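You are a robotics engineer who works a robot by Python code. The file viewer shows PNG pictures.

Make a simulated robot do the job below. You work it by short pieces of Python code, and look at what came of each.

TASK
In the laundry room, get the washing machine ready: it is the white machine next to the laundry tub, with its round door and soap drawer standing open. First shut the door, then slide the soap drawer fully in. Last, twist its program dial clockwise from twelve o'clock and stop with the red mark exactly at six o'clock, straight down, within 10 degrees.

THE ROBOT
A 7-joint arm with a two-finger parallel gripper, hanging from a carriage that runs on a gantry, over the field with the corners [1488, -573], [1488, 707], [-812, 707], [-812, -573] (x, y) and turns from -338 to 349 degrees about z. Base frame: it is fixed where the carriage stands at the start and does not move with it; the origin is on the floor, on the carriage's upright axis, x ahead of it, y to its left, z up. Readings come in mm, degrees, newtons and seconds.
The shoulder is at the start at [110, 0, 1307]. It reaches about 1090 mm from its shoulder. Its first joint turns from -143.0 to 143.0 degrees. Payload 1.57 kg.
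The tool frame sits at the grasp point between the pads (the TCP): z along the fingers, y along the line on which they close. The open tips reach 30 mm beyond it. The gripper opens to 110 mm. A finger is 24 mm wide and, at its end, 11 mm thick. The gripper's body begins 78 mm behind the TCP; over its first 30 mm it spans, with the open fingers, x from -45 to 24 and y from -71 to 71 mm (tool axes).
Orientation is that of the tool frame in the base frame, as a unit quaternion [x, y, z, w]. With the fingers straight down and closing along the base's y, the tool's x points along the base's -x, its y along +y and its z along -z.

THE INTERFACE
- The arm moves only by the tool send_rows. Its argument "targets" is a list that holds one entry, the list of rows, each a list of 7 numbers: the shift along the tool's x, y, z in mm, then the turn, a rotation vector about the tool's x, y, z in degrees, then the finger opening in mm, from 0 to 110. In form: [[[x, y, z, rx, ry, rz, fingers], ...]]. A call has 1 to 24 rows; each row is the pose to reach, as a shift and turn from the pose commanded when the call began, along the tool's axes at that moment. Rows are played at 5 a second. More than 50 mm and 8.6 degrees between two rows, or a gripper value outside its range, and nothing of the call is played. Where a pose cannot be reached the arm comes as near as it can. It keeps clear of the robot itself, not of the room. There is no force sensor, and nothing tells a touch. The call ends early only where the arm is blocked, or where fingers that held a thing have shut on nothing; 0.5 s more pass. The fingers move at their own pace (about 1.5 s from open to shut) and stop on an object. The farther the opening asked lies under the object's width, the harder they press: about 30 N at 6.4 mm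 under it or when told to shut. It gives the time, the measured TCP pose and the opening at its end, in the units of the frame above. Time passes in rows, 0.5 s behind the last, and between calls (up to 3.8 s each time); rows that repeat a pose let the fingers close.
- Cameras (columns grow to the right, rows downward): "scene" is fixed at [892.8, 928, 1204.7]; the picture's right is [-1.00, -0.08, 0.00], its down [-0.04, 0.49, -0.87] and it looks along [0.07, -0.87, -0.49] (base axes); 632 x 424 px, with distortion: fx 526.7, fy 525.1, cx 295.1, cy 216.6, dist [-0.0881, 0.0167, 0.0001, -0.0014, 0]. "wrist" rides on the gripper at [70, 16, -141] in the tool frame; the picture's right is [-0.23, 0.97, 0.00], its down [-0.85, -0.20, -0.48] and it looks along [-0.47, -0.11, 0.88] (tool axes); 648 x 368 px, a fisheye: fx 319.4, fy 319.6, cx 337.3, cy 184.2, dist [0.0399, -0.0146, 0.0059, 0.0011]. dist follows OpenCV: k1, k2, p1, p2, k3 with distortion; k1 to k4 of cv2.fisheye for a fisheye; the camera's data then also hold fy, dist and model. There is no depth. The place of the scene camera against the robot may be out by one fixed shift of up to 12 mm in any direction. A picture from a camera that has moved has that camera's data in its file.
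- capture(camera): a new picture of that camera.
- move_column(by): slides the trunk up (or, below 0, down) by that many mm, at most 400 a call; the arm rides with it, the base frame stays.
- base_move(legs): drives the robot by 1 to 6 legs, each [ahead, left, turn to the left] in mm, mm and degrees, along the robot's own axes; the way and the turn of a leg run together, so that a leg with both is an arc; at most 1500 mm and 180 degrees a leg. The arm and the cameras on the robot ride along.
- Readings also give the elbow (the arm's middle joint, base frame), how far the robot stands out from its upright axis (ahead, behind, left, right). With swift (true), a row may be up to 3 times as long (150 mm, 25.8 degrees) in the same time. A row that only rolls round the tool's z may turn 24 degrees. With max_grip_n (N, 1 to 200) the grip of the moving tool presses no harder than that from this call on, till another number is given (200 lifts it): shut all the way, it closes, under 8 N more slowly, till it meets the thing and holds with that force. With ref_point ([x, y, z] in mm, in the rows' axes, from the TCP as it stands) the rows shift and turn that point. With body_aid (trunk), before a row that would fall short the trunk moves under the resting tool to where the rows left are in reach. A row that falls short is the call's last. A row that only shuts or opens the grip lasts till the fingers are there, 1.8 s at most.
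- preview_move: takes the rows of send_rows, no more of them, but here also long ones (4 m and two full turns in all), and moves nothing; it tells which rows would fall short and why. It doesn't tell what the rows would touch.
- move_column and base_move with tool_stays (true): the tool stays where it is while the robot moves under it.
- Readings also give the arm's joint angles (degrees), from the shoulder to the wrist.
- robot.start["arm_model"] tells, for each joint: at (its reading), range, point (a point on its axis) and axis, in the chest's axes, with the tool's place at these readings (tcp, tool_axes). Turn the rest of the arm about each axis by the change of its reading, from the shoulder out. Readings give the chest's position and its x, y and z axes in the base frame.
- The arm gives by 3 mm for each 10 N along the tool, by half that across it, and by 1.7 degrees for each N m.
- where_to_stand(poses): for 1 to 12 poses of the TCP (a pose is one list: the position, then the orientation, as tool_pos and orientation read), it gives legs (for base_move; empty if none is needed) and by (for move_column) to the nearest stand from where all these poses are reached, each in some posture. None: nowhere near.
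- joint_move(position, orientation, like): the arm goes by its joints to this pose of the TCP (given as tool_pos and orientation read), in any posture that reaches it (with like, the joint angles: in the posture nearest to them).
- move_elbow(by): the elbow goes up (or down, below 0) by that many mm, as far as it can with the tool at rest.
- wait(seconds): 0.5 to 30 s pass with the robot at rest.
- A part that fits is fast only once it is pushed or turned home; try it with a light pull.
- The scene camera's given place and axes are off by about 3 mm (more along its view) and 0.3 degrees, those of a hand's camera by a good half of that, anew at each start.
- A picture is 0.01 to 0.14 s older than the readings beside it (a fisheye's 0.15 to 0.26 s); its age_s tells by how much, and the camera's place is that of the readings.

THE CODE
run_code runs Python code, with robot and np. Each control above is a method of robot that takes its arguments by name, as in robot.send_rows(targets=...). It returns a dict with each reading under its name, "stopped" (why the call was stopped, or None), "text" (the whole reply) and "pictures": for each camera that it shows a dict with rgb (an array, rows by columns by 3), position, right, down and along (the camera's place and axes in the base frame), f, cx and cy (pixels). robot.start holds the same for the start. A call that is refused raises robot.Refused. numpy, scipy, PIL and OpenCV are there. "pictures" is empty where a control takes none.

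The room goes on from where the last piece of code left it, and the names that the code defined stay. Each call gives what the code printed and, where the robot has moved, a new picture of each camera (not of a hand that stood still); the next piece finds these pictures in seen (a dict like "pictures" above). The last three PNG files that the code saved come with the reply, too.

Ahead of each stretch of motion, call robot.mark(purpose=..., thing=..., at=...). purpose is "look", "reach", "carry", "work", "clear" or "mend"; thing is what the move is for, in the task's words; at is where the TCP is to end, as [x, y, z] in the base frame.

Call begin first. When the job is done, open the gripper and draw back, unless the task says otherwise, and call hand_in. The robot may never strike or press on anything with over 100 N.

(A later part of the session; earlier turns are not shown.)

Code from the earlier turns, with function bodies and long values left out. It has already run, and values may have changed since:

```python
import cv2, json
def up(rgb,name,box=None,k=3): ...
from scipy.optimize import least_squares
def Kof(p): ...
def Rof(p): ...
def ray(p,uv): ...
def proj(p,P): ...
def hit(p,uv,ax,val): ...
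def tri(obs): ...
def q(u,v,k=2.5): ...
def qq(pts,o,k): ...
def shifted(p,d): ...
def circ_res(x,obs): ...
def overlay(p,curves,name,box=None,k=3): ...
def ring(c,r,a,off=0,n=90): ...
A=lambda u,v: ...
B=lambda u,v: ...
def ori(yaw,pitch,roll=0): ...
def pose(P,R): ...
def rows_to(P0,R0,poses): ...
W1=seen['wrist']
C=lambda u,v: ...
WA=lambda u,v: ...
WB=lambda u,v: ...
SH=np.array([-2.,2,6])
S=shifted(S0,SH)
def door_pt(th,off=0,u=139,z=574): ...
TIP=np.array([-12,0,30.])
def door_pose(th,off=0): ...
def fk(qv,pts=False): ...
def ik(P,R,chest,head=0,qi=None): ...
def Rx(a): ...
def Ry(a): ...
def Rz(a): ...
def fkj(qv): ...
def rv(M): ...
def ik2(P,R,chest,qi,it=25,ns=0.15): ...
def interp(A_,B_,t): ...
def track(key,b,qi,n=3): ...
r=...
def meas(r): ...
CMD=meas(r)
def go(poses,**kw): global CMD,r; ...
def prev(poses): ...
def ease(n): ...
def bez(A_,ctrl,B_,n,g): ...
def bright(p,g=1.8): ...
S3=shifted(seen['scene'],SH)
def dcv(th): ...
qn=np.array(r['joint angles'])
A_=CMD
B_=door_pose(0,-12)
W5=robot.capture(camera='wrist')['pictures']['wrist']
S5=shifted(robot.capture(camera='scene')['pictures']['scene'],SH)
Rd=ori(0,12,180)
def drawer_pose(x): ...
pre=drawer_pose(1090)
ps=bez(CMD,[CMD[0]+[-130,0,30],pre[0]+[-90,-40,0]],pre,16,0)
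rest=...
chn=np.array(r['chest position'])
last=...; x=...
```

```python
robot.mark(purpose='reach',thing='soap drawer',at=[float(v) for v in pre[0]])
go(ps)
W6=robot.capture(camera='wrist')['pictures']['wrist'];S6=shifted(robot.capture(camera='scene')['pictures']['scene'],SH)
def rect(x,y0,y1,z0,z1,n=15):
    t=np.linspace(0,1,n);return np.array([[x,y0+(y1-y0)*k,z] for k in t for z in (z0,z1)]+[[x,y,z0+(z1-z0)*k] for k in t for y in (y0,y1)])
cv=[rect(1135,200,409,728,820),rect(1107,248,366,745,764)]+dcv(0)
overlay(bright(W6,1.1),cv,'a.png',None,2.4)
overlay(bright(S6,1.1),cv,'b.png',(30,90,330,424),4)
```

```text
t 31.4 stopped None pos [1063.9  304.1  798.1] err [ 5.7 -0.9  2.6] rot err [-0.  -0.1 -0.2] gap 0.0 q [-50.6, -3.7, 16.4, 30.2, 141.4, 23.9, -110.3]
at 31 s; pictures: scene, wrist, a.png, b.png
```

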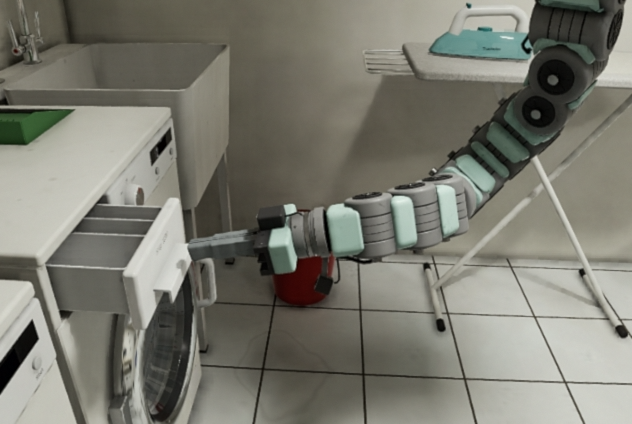

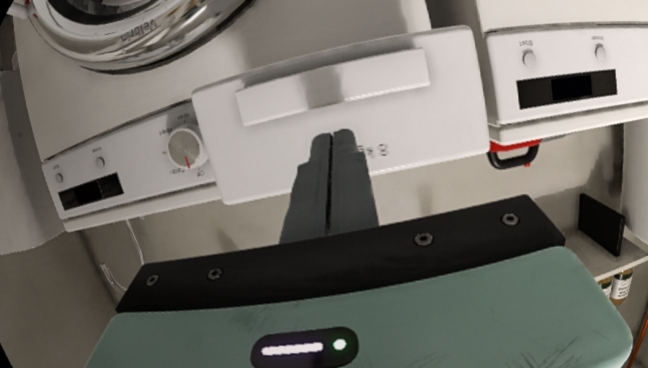

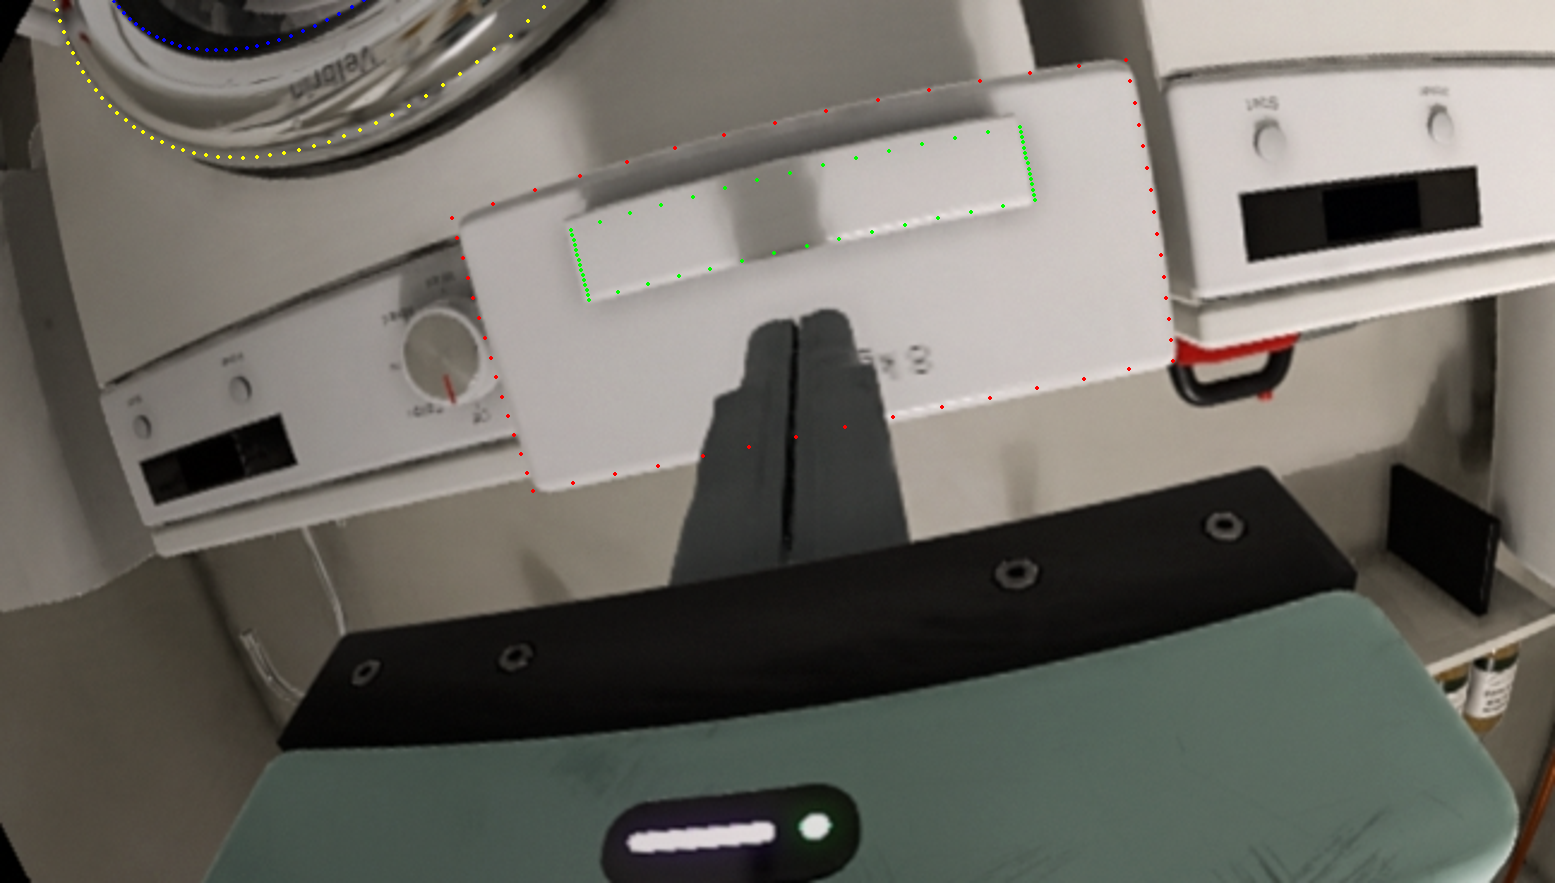

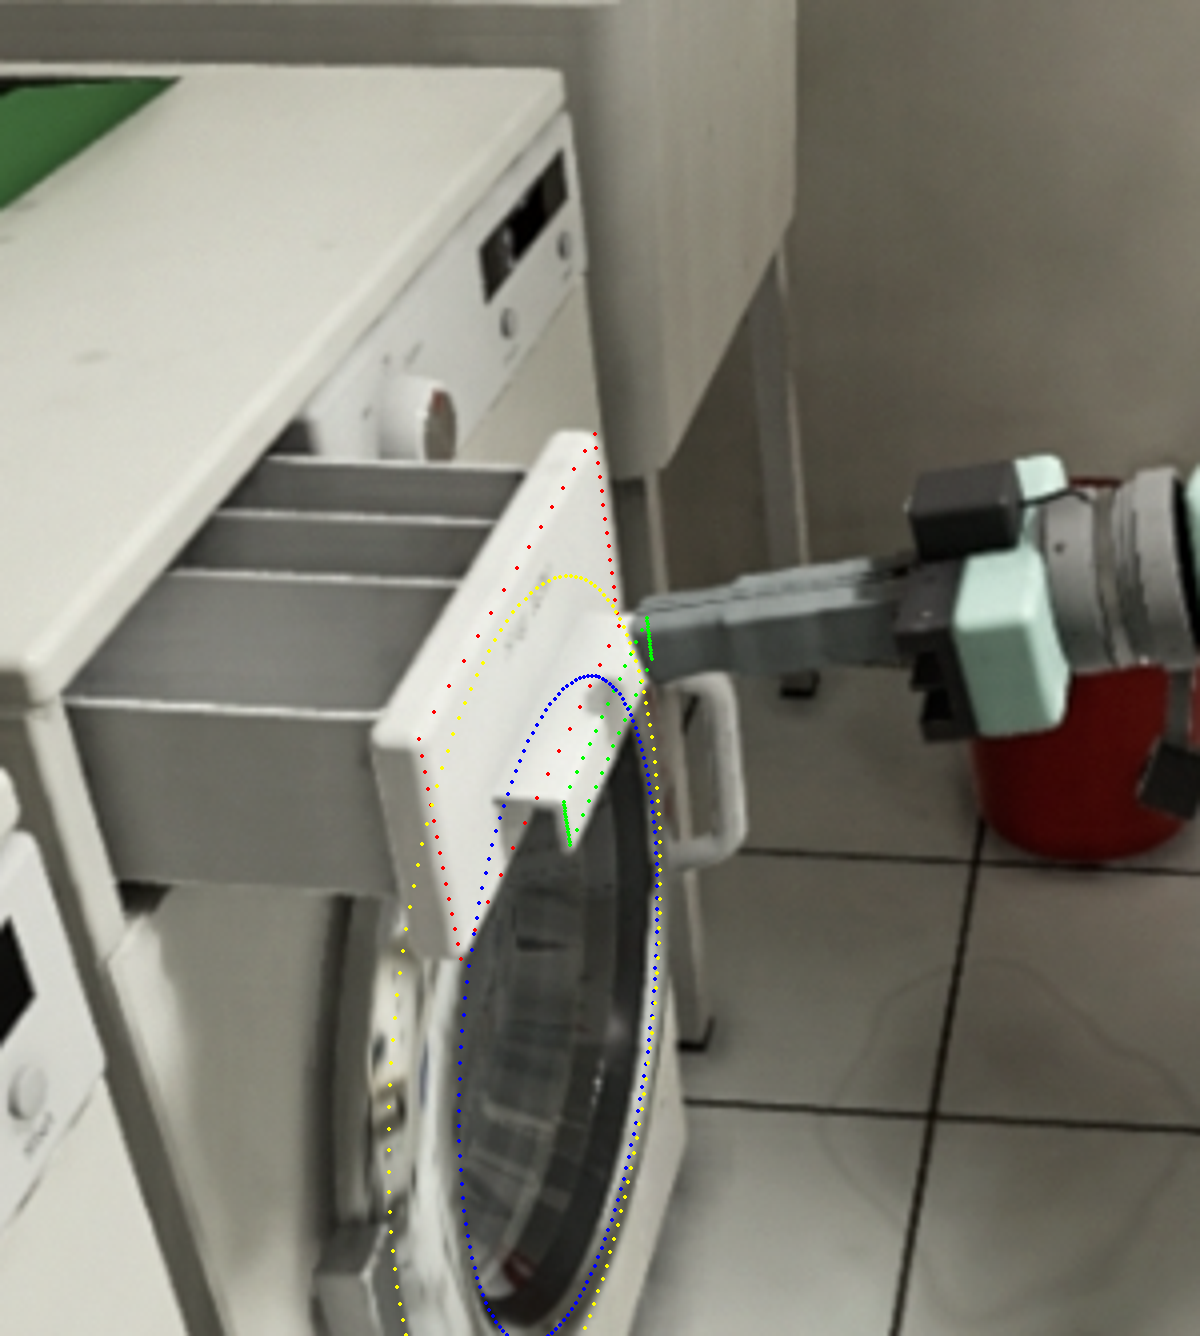

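```python
def shift_between(a,b,box):
    f=lambda p:cv2.cvtColor(np.asarray(p['rgb']).astype(np.uint8),cv2.COLOR_RGB2GRAY)[box[1]:box[3],box[0]:box[2]].astype(np.float32)
    M=np.eye(2,3,dtype=np.float32);cc,M=cv2.findTransformECC(f(a),f(b),M,cv2.MOTION_TRANSLATION);return round(cc,2),M[:,2].round(2).tolist()
print('door shift px',shift_between(S5,S6,(178,300,198,370)),shift_between(S3,S6,(178,300,208,370)))
CMD=meas(r)
A_=CMD
ps=[(*interp(A_,drawer_pose(1130),t),0) for t in (0.3,0.7,1)]
ps+=[(*drawer_pose(x),0) for x in (1138,1148,1162,1178,1194,1209,1222,1232,1240,1246,1250,1252)]
prev(ps)
robot.mark(purpose='work',thing='soap drawer',at=[float(v) for v in ps[-1][0]])
go(ps)
W7=robot.capture(camera='wrist')['pictures']['wrist'];S7=shifted(robot.capture(camera='scene')['pictures']['scene'],SH)
m=meas(r);print('tip',m[0]+m[1]@TIP)
up(W7['rgb'],'a.png',None,2.4);up(S7['rgb'],'b.png',(10,100,230,330),5)
```

```text
door shift px (0.99, [0.0, 0.12999999523162842]) (0.85, [-7.679999828338623, 0.6200000047683716])
every row is in reach
t 34.9 stopped None pos [1220.4  305.   796.9] err [0.2 0.  1.4] rot err [-0.1 -0.2 -0.1] gap 0.0 q [-46.2, 4.2, 16.7, 21.2, 147.5, 15.8, -113.2]
tip [1252.2  305.   802.5]
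at 35 s; pictures: scene, wrist, a.png, b.png
```

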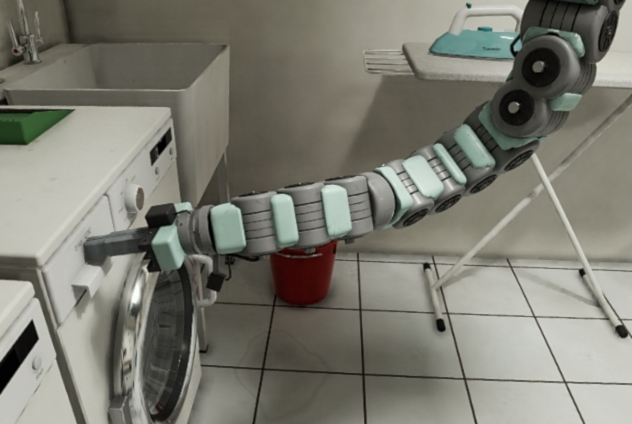

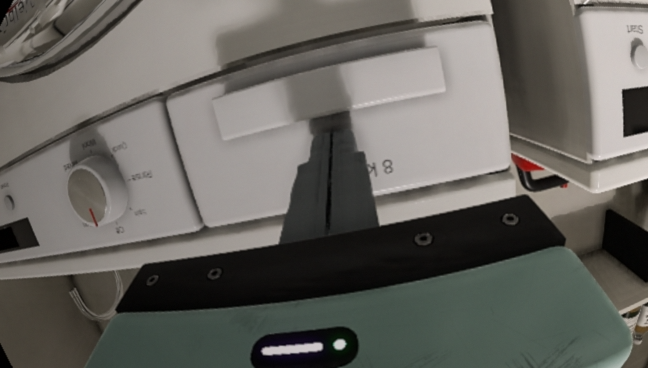

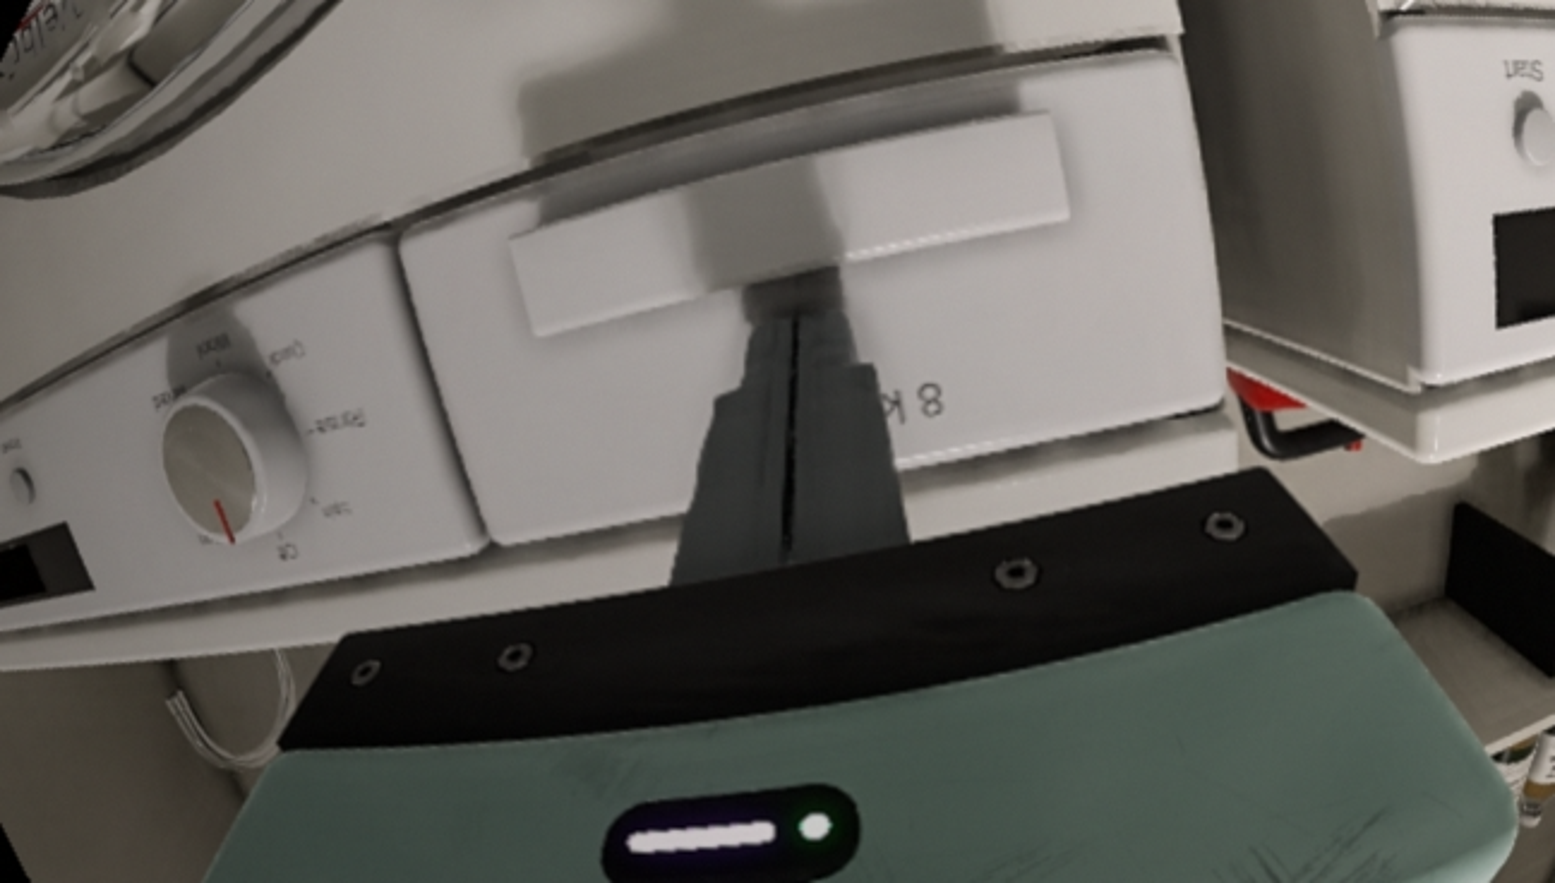

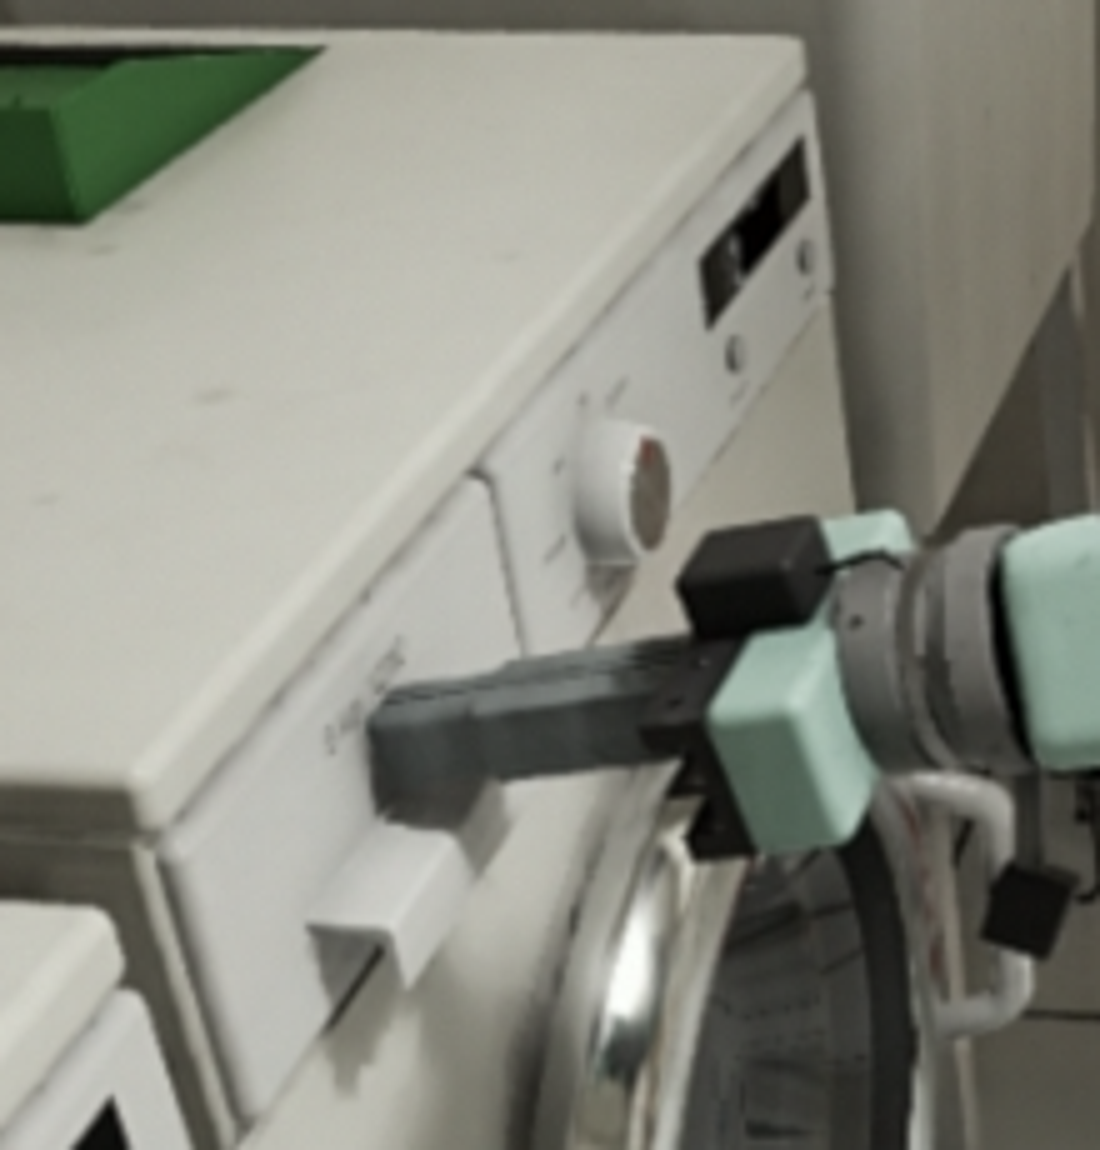

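```python
ps=[(*drawer_pose(x),0) for x in (1255,1257.5,1259)]
robot.mark(purpose='work',thing='soap drawer',at=[float(v) for v in ps[-1][0]])
go(ps)
W8=robot.capture(camera='wrist')['pictures']['wrist'];S8=shifted(robot.capture(camera='scene')['pictures']['scene'],SH)
m=meas(r);print('tip',m[0]+m[1]@TIP);print(r['text'])
print(shift_between(S7,S8,(66,265,100,300)))
up(bright(W8,1.4)['rgb'],'a.png',(50,130,170,250),8);up(bright(W6,1.2)['rgb'],'b.png',(150,105,230,185),12);up(S8['rgb'],'c.png',(110,172,160,222),16)
```

```text
t 35.6 stopped None pos [1222.   303.7  794.7] err [-5.2 -1.3 -0.8] rot err [-0.1 -0.3 -0.1] gap 0.0 q [-46.1, 4.4, 16.7, 20.9, 147.1, 15.6, -113.0]
tip [1253.8  303.7  800.4]
time_s: 35.6
tool_pos: [1222.0, 303.7, 794.7]
orientation: [0.0, 0.775, -0.001, 0.631]
finger_gap: 0.0
joint angles: [-46.1, 4.4, 16.7, 20.9, 147.1, 15.6, -113.0]
elbow: [783.8, 174.9, 830.6]
joints allow a turn about the tool's z of: [340.0, -80.0]
trunk travel left (down, up): [-400.0, 195.0]
robot x, y, heading: [439.2, 120.2, -0.1]
stands out: [816.0, 141.0, 249.0, 107.0]
chest position: [437.1, 118.4, 1221.1]
chest axes: [[1.0, -0.0028, -0.0013], [0.0028, 1.0, -0.0002], [0.0013, 0.0002, 1.0]]
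(1.0, [-0.019999999552965164, -0.05999999865889549])
at 36 s; pictures: scene, wrist, a.png, b.png, c.png
```

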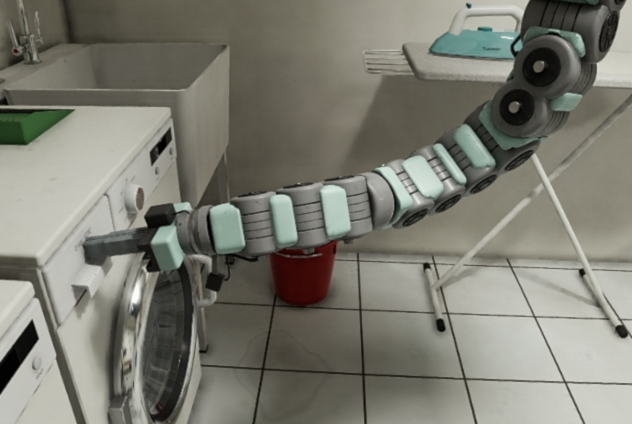

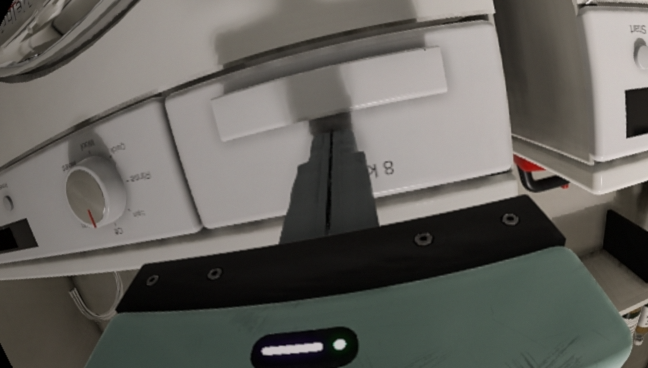

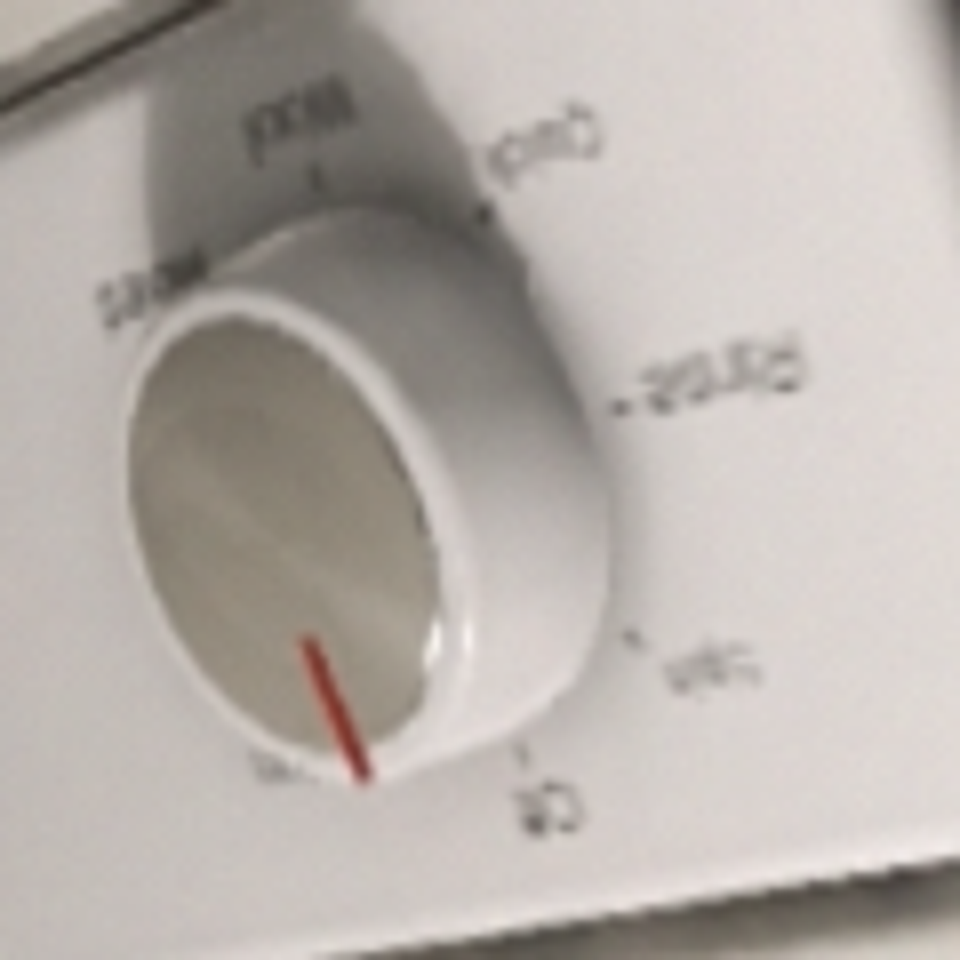

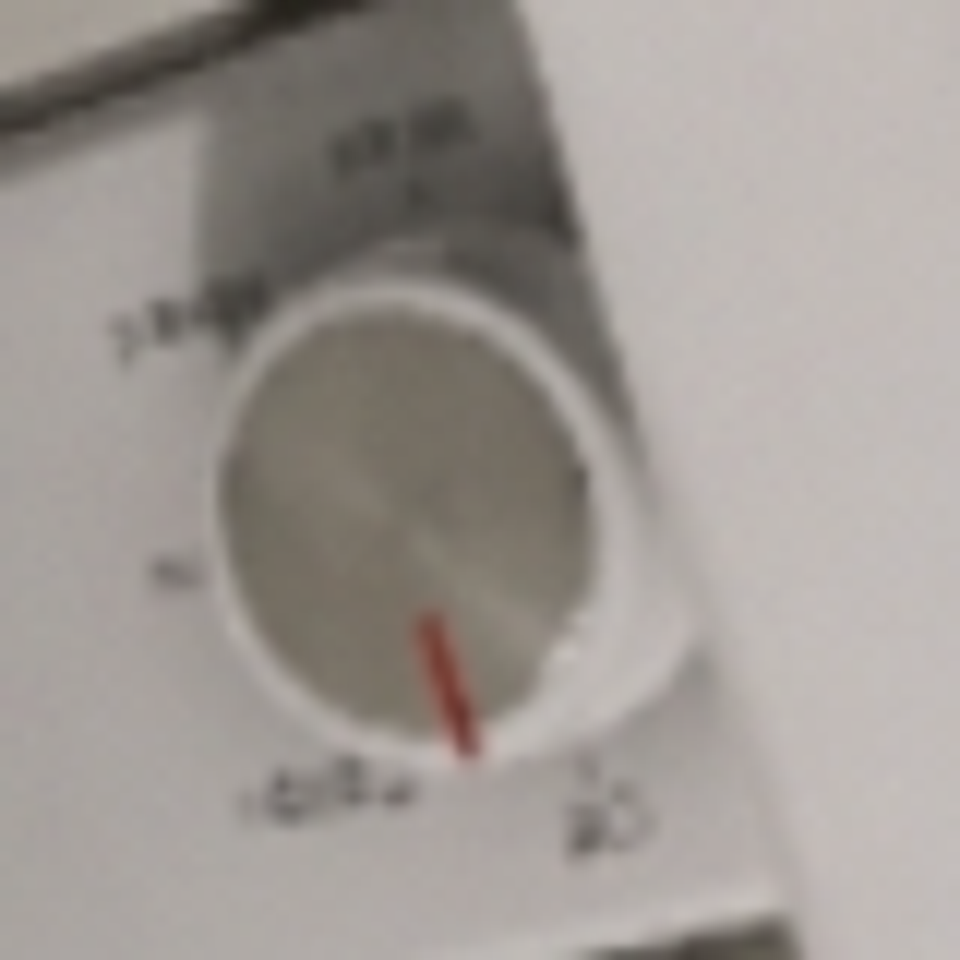

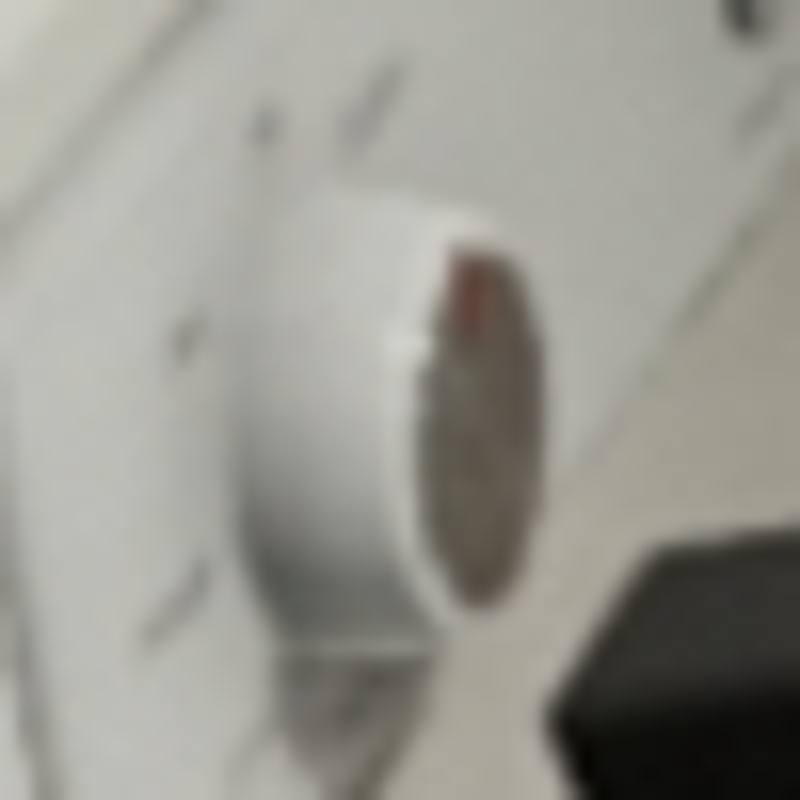

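```python
f8=qq([(230,315),(300,340),(370,415),(420,510),(441,600),(415,700),(335,753),(260,725),(190,640),(140,530),(135,430),(165,355)],(50,130),8)
f6=qq([(390,305),(480,335),(555,410),(595,520),(565,640),(500,720),(410,735),(310,700),(245,610),(222,510),(245,405),(310,332)],(150,105),12)
fs=qq([(485,245),(530,300),(546,420),(530,550),(480,608),(435,560),(417,450),(435,320)],(110,172),16)
for obs in ([(W8,f8),(W6,f6)],[(W8,f8),(W6,f6),(S8,fs)]):
    f=least_squares(lambda x:circ_res(np.r_[x,0],obs),[1230,120,775,20]);print(f.x,np.std(f.fun))
a8=lambda u,v:qq([(u,v)],(50,130),8)[0];a6=lambda u,v:qq([(u,v)],(150,105),12)[0];aS=lambda u,v:qq([(u,v)],(110,172),16)[0]
print('mark in',tri([(W8,a8(308,638)),(W6,a6(428,615))]),'mark out',tri([(W8,a8(366,782)),(W6,a6(470,757))]))
print('off tick',tri([(W8,a8(522,755)),(W6,a6(590,775))]),'wool tick',tri([(W8,a8(317,178)),(W6,a6(415,195))]))
print('centre',tri([(W8,a8(286,536)),(W6,a6(408,521)),(S8,aS(481,427)),(W1,WB(787,385))]))
for uv in [(522,755),(317,178),(487,213),(622,407),(632,638),(608,540),(580,420),(570,680),(370,205)]: print(uv,hit(W8,a8(*uv),0,1252.5))
for uv in [(470,610),(430,460),(230,290),(400,770)]: print(uv,hit(W8,a8(*uv),0,f.x[0]+2))
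```

```text
[1234.1  121.3  774.8   20.5] 0.7266045328592681
[1232.4  122.6  774.7   20.3] 0.761087528278775
mark in (array([1232.3,  122.3,  783.7]), [1.1, 1.1]) mark out (array([1232.3,  122.1,  797.8]), [1.2, 1.2])
off tick (array([1252.5,  122.4,  804.4]), [0.6, 0.6]) wool tick (array([1254.2,  120.9,  744.9]), [1.1, 1.1])
centre (array([1234. ,  121.4,  774.3]), [1.6, 0.8, 1.0, 1.2])
(522, 755) [1252.5  122.6  804.9]
(317, 178) [1252.5  122.8  746.1]
(487, 213) [1252.5  143.7  754.9]
(622, 407) [1252.5  152.4  775.4]
(632, 638) [1252.5  143.3  796.2]
(608, 540) [1252.5  144.9  786.7]
(580, 420) [1252.5  146.7  775.4]
(570, 680) [1252.5  133.2  798.7]
(370, 205) [1252.5  128.9  750.4]
(470, 610) [1234.4  142.8  786.5]
(430, 460) [1234.4  144.7  773. ]
(230, 290) [1234.4  126.3  753.3]
(400, 770) [1234.4  125.3  799.1]
at 36 s; pictures: none, as the robot has not moved
```

```python
DY,DZ=122.3,775.
ROLL=180
def dial_pose(xt,roll): return np.array([xt-30,DY,DZ]),ori(0,0,roll)
pre=dial_pose(1212,ROLL)
ps=bez(CMD,[CMD[0]+[-95,0,0],pre[0]+[-50,10,0]],pre,13,72)
ps[0]=(ps[0][0],ps[0][1],0)
print(np.array([p[0]+p[1]@[0,0,30] for p in ps]))
rest=[(*dial_pose(1248,ROLL+a),72) for a in (0,45,90,135,180,195)]+[(*dial_pose(1130,ROLL+180),72)]
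txt=robot.preview_move(targets=[rows_to(*CMD,ps+rest)])['text'];print(txt)
if 'every row is in reach' in txt:
    robot.mark(purpose='reach',thing='program dial',at=[float(v) for v in pre[0]])
    go(ps);print(r['text'])
    W9=robot.capture(camera='wrist')['pictures']['wrist'];S9=shifted(robot.capture(camera='scene')['pictures']['scene'],SH)
    cv=[ring([1232.5,DY,DZ],20.4,0,0,40),ring([1252.5,DY,DZ],29.5,0,0,8)]
    overlay(bright(W9,1.3),cv,'a.png',(220,40,460,220),6);overlay(S9,cv,'b.png',(40,130,260,330),5)
```

```text
[[1247.   304.4  789.4]
 [1233.1  301.   789.3]
 [1217.4  292.6  788.8]
 [1202.6  277.8  787.6]
 [1190.4  256.8  785.7]
 [1182.4  231.1  783.4]
 [1178.9  203.6  780.8]
 [1179.9  177.3  778.5]
 [1184.5  155.1  776.6]
 [1191.6  138.8  775.4]
 [1199.7  128.8  774.9]
 [1207.   123.9  774.9]
 [1212.   122.3  775. ]]
every row is in reach
t 38.6 stopped None pos [1180.8  120.4  773.9] err [-1.2 -1.9 -1.1] rot err [ 0.2  0.5 -0.1] gap 72.1 q [-24.7, -0.6, 16.8, 21.7, 113.9, 7.7, -78.9]
time_s: 38.6
tool_pos: [1180.8, 120.4, 773.9]
orientation: [0.002, 0.71, 0.001, 0.704]
finger_gap: 72.1
joint angles: [-24.7, -0.6, 16.8, 21.7, 113.9, 7.7, -78.9]
elbow: [708.4, 45.3, 790.7]
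joints allow a turn about the tool's z of: [330.0, -120.0]
trunk travel left (down, up): [-400.0, 195.0]
robot x, y, heading: [439.4, 120.2, -0.1]
stands out: [774.0, 140.0, 101.0, 155.0]
chest position: [437.9, 118.3, 1221.0]
chest axes: [[1.0, -0.0029, 0.0001], [0.0029, 1.0, 0.0], [-0.0001, 0.0, 1.0]]
at 39 s; pictures: scene, wrist, a.png, b.png
```

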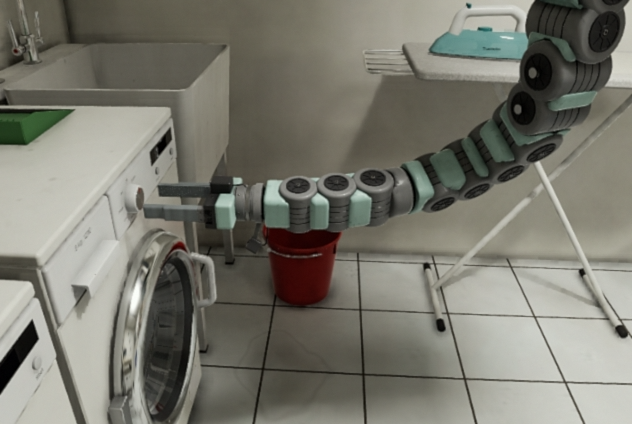

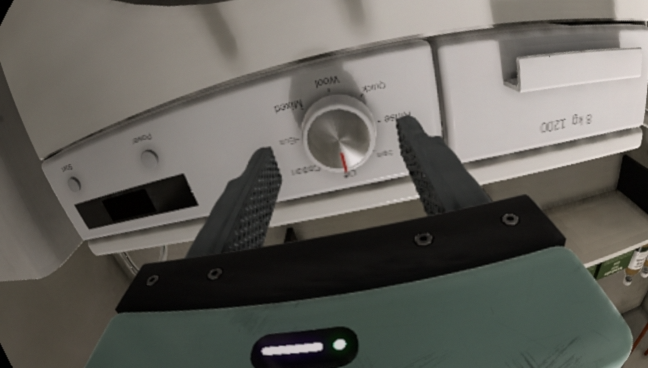

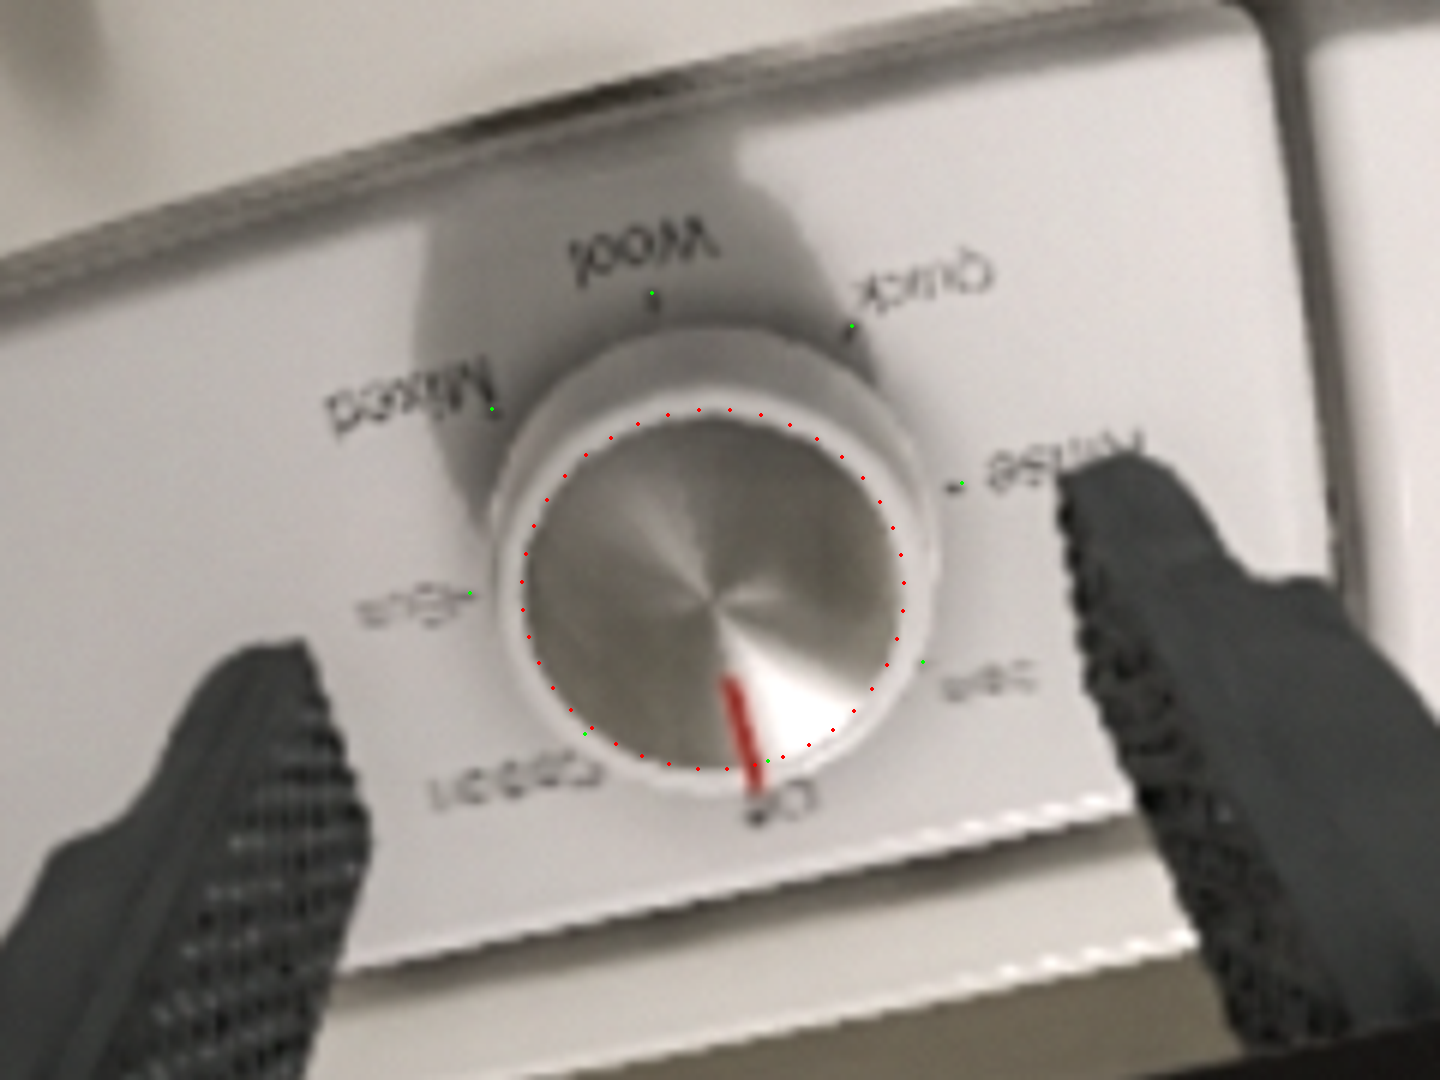

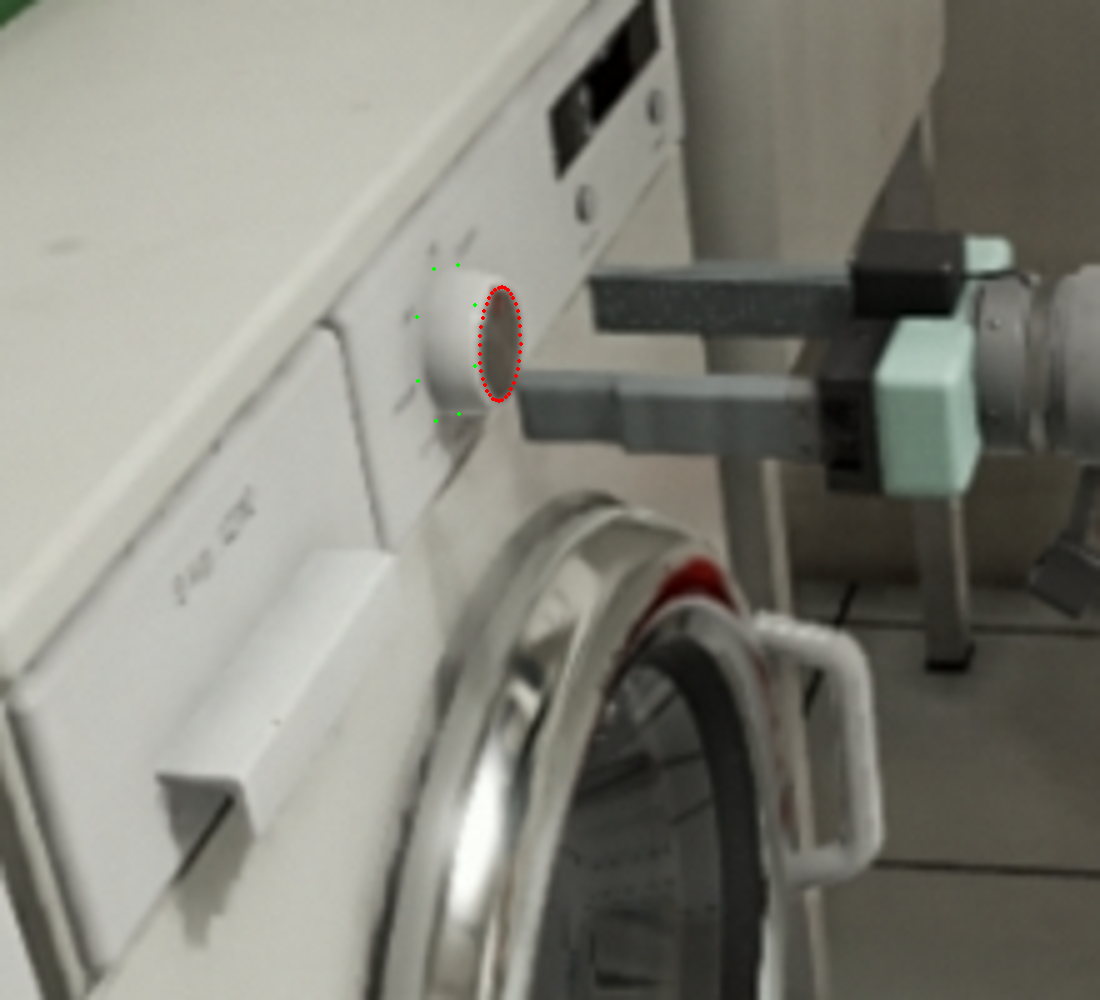

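```python
m=meas(r);a9=lambda u,v:qq([(u,v)],(220,40),6)[0]
off=[]
for t,uv in (([12,-36,30],a9(305,640)),([12,36,30],a9(1058,475))):
    P=m[0]+m[1]@t;off.append(hit(W9,uv,0,P[0])-P)
print(off,hit(W9,a9(714,603),0,1232.5))
cen=hit(W9,a9(714,603),0,1232.5)-0.6*np.clip(np.mean(off,0),-1.5,1.5);DY,DZ=cen[1],cen[2];print(DY,DZ)
CMD=(CMD[0]+[-0.5,-1.3,-0.5],CMD[1])
g=dial_pose(1248.3,ROLL)
ps=[(*interp(CMD,g,t),72) for t in (0.2,0.5,0.78,0.94,1)]+[(*g,0)]
robot.mark(purpose='reach',thing='program dial',at=[float(v) for v in g[0]])
go(ps,max_grip_n=30)
W10=robot.capture(camera='wrist')['pictures']['wrist'];S10=shifted(robot.capture(camera='scene')['pictures']['scene'],SH)
cv=[ring([1232.5,DY,DZ],20.4,0,0,40),ring([1252.5,DY,DZ],29.5,0,0,8)]
overlay(bright(W10,1.3),cv,'a.png',(220,40,460,220),6);up(S10['rgb'],'b.png',(90,150,230,250),8)
```

```text
[array([0. , 0.4, 0.8]), array([0. , 1.6, 0.9])] [1232.5  122.2  775.8]
121.57475970275357 775.3078039992649
t 41.2 stopped None pos [1219.2  122.5  774.7] err [ 0.9  0.9 -0.6] rot err [ 0.3 -0.2  0. ] gap 50.7 q [-24.8, 1.8, 15.7, 19.2, 103.3, 6.2, -70.7]
at 41 s; pictures: scene, wrist, a.png, b.png
```

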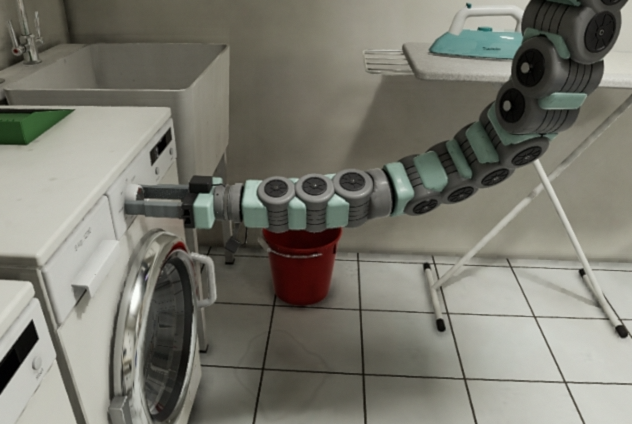

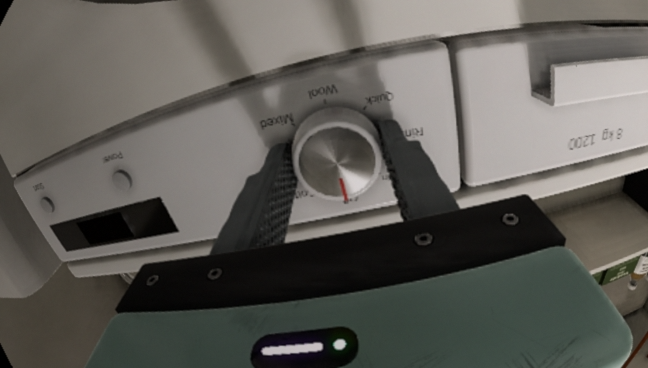

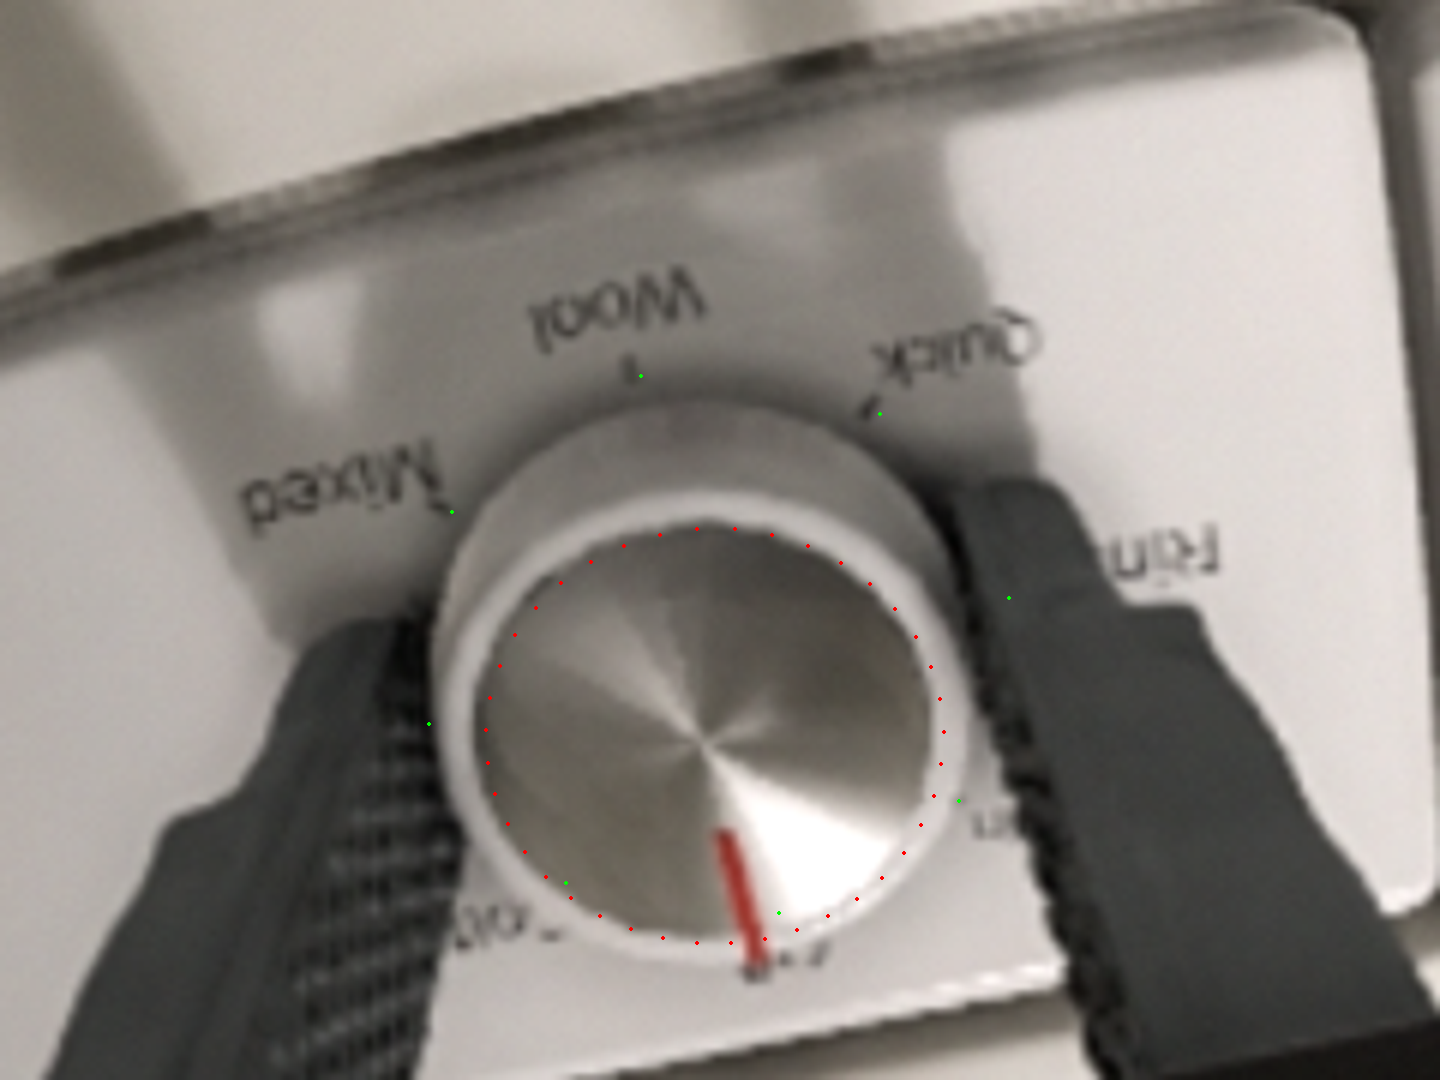

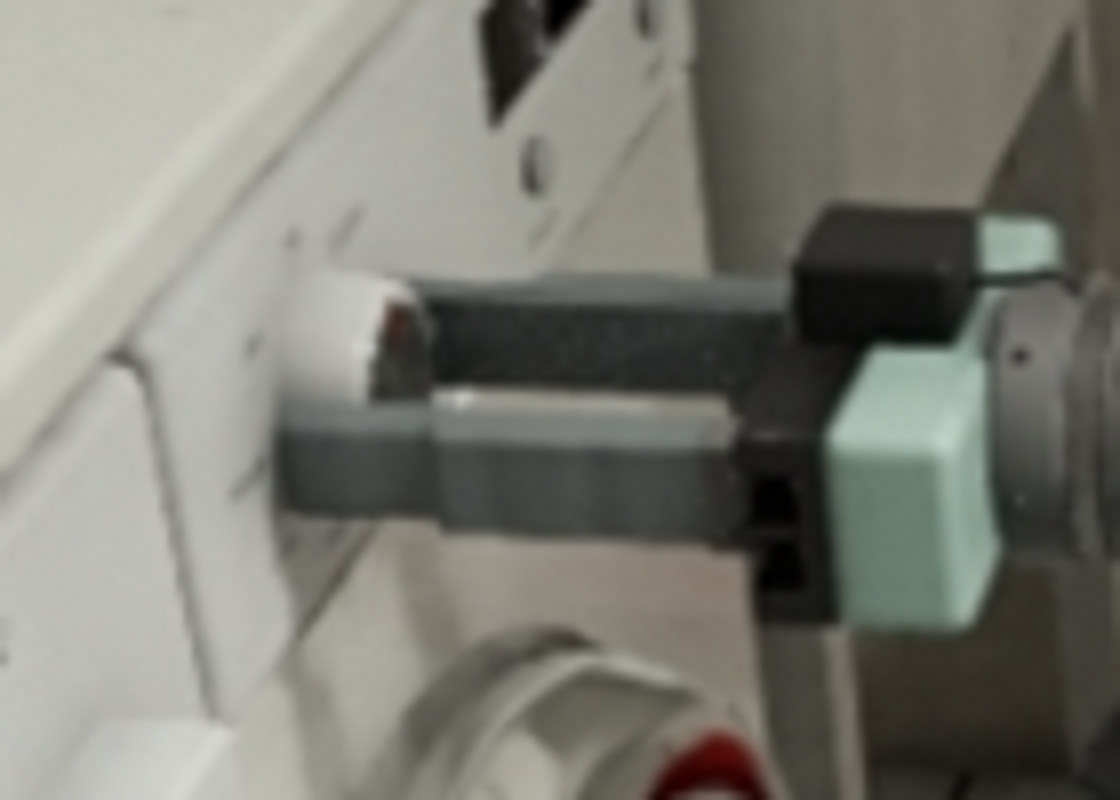

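```python
def mark_angle(p):
    c=proj(p,[1232.5,122.2,775.3])[0];rgb=np.asarray(p['rgb']).astype(float)
    red=(rgb[...,0]-rgb[...,1])/(rgb.sum(2)+30);vv,uu=np.mgrid[:rgb.shape[0],:rgb.shape[1]]
    near=np.hypot(uu-c[0],vv-c[1])<55;msk=near&(red>0.5*red[near].max())
    X=np.array([hit(p,(u,v),0,1232.3) for u,v in zip(uu[msk],vv[msk])])[:,1:];d=X.mean(0)-[122.2,775.3]
    ax=np.linalg.svd(X-X.mean(0))[2][0];ax*=np.sign(ax@d)
    return round(np.degrees(np.arctan2(-d[0],d[1]))%360,1),round(np.degrees(np.arctan2(-ax[0],ax[1]))%360,1),int(msk.sum())
print('before',mark_angle(W9),mark_angle(W10))
rows=[[0,0,0,0,0,float(179.9*t),0] for t in ease(18)]
txt=robot.preview_move(targets=[rows])['text'];print(txt)
if 'every row is in reach' in txt:
    robot.mark(purpose='work',thing='program dial',at=[float(v) for v in g[0]])
    r=robot.send_rows(targets=[rows]);print(r['text'],r['stopped'])
    CMD=(CMD[0],CMD[1]@Rz(179.9))
    W11=robot.capture(camera='wrist')['pictures']['wrist'];S11=shifted(robot.capture(camera='scene')['pictures']['scene'],SH)
    print('after',mark_angle(W11))
    overlay(bright(W11,1.3),cv,'a.png',(220,40,460,220),6);up(S11['rgb'],'b.png',(90,150,230,250),8)
```

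```text
before (np.float64(1.3), np.float64(358.7), 41) (np.float64(6.6), np.float64(359.1), 60)
every row is in reach
time_s: 45.2
tool_pos: [1218.7, 121.6, 777.1]
orientation: [0.705, -0.001, 0.709, -0.003]
finger_gap: 50.7
joint angles: [0.7, 3.0, -0.8, 20.2, 113.5, -0.3, 65.2]
elbow: [731.1, 119.5, 775.8]
joints allow a turn about the tool's z of: [150.0, -360.0]
trunk travel left (down, up): [-400.0, 195.0]
robot x, y, heading: [439.4, 120.2, -0.1]
stands out: [811.0, 140.0, 100.0, 100.0]
chest position: [437.9, 118.2, 1220.7]
chest axes: [[1.0, -0.0029, 0.0002], [0.0029, 1.0, -0.0001], [-0.0002, 0.0001, 1.0]] None
after (np.float64(178.9), np.float64(180.0), 54)
at 45 s; pictures: scene, wrist, a.png, b.png
```

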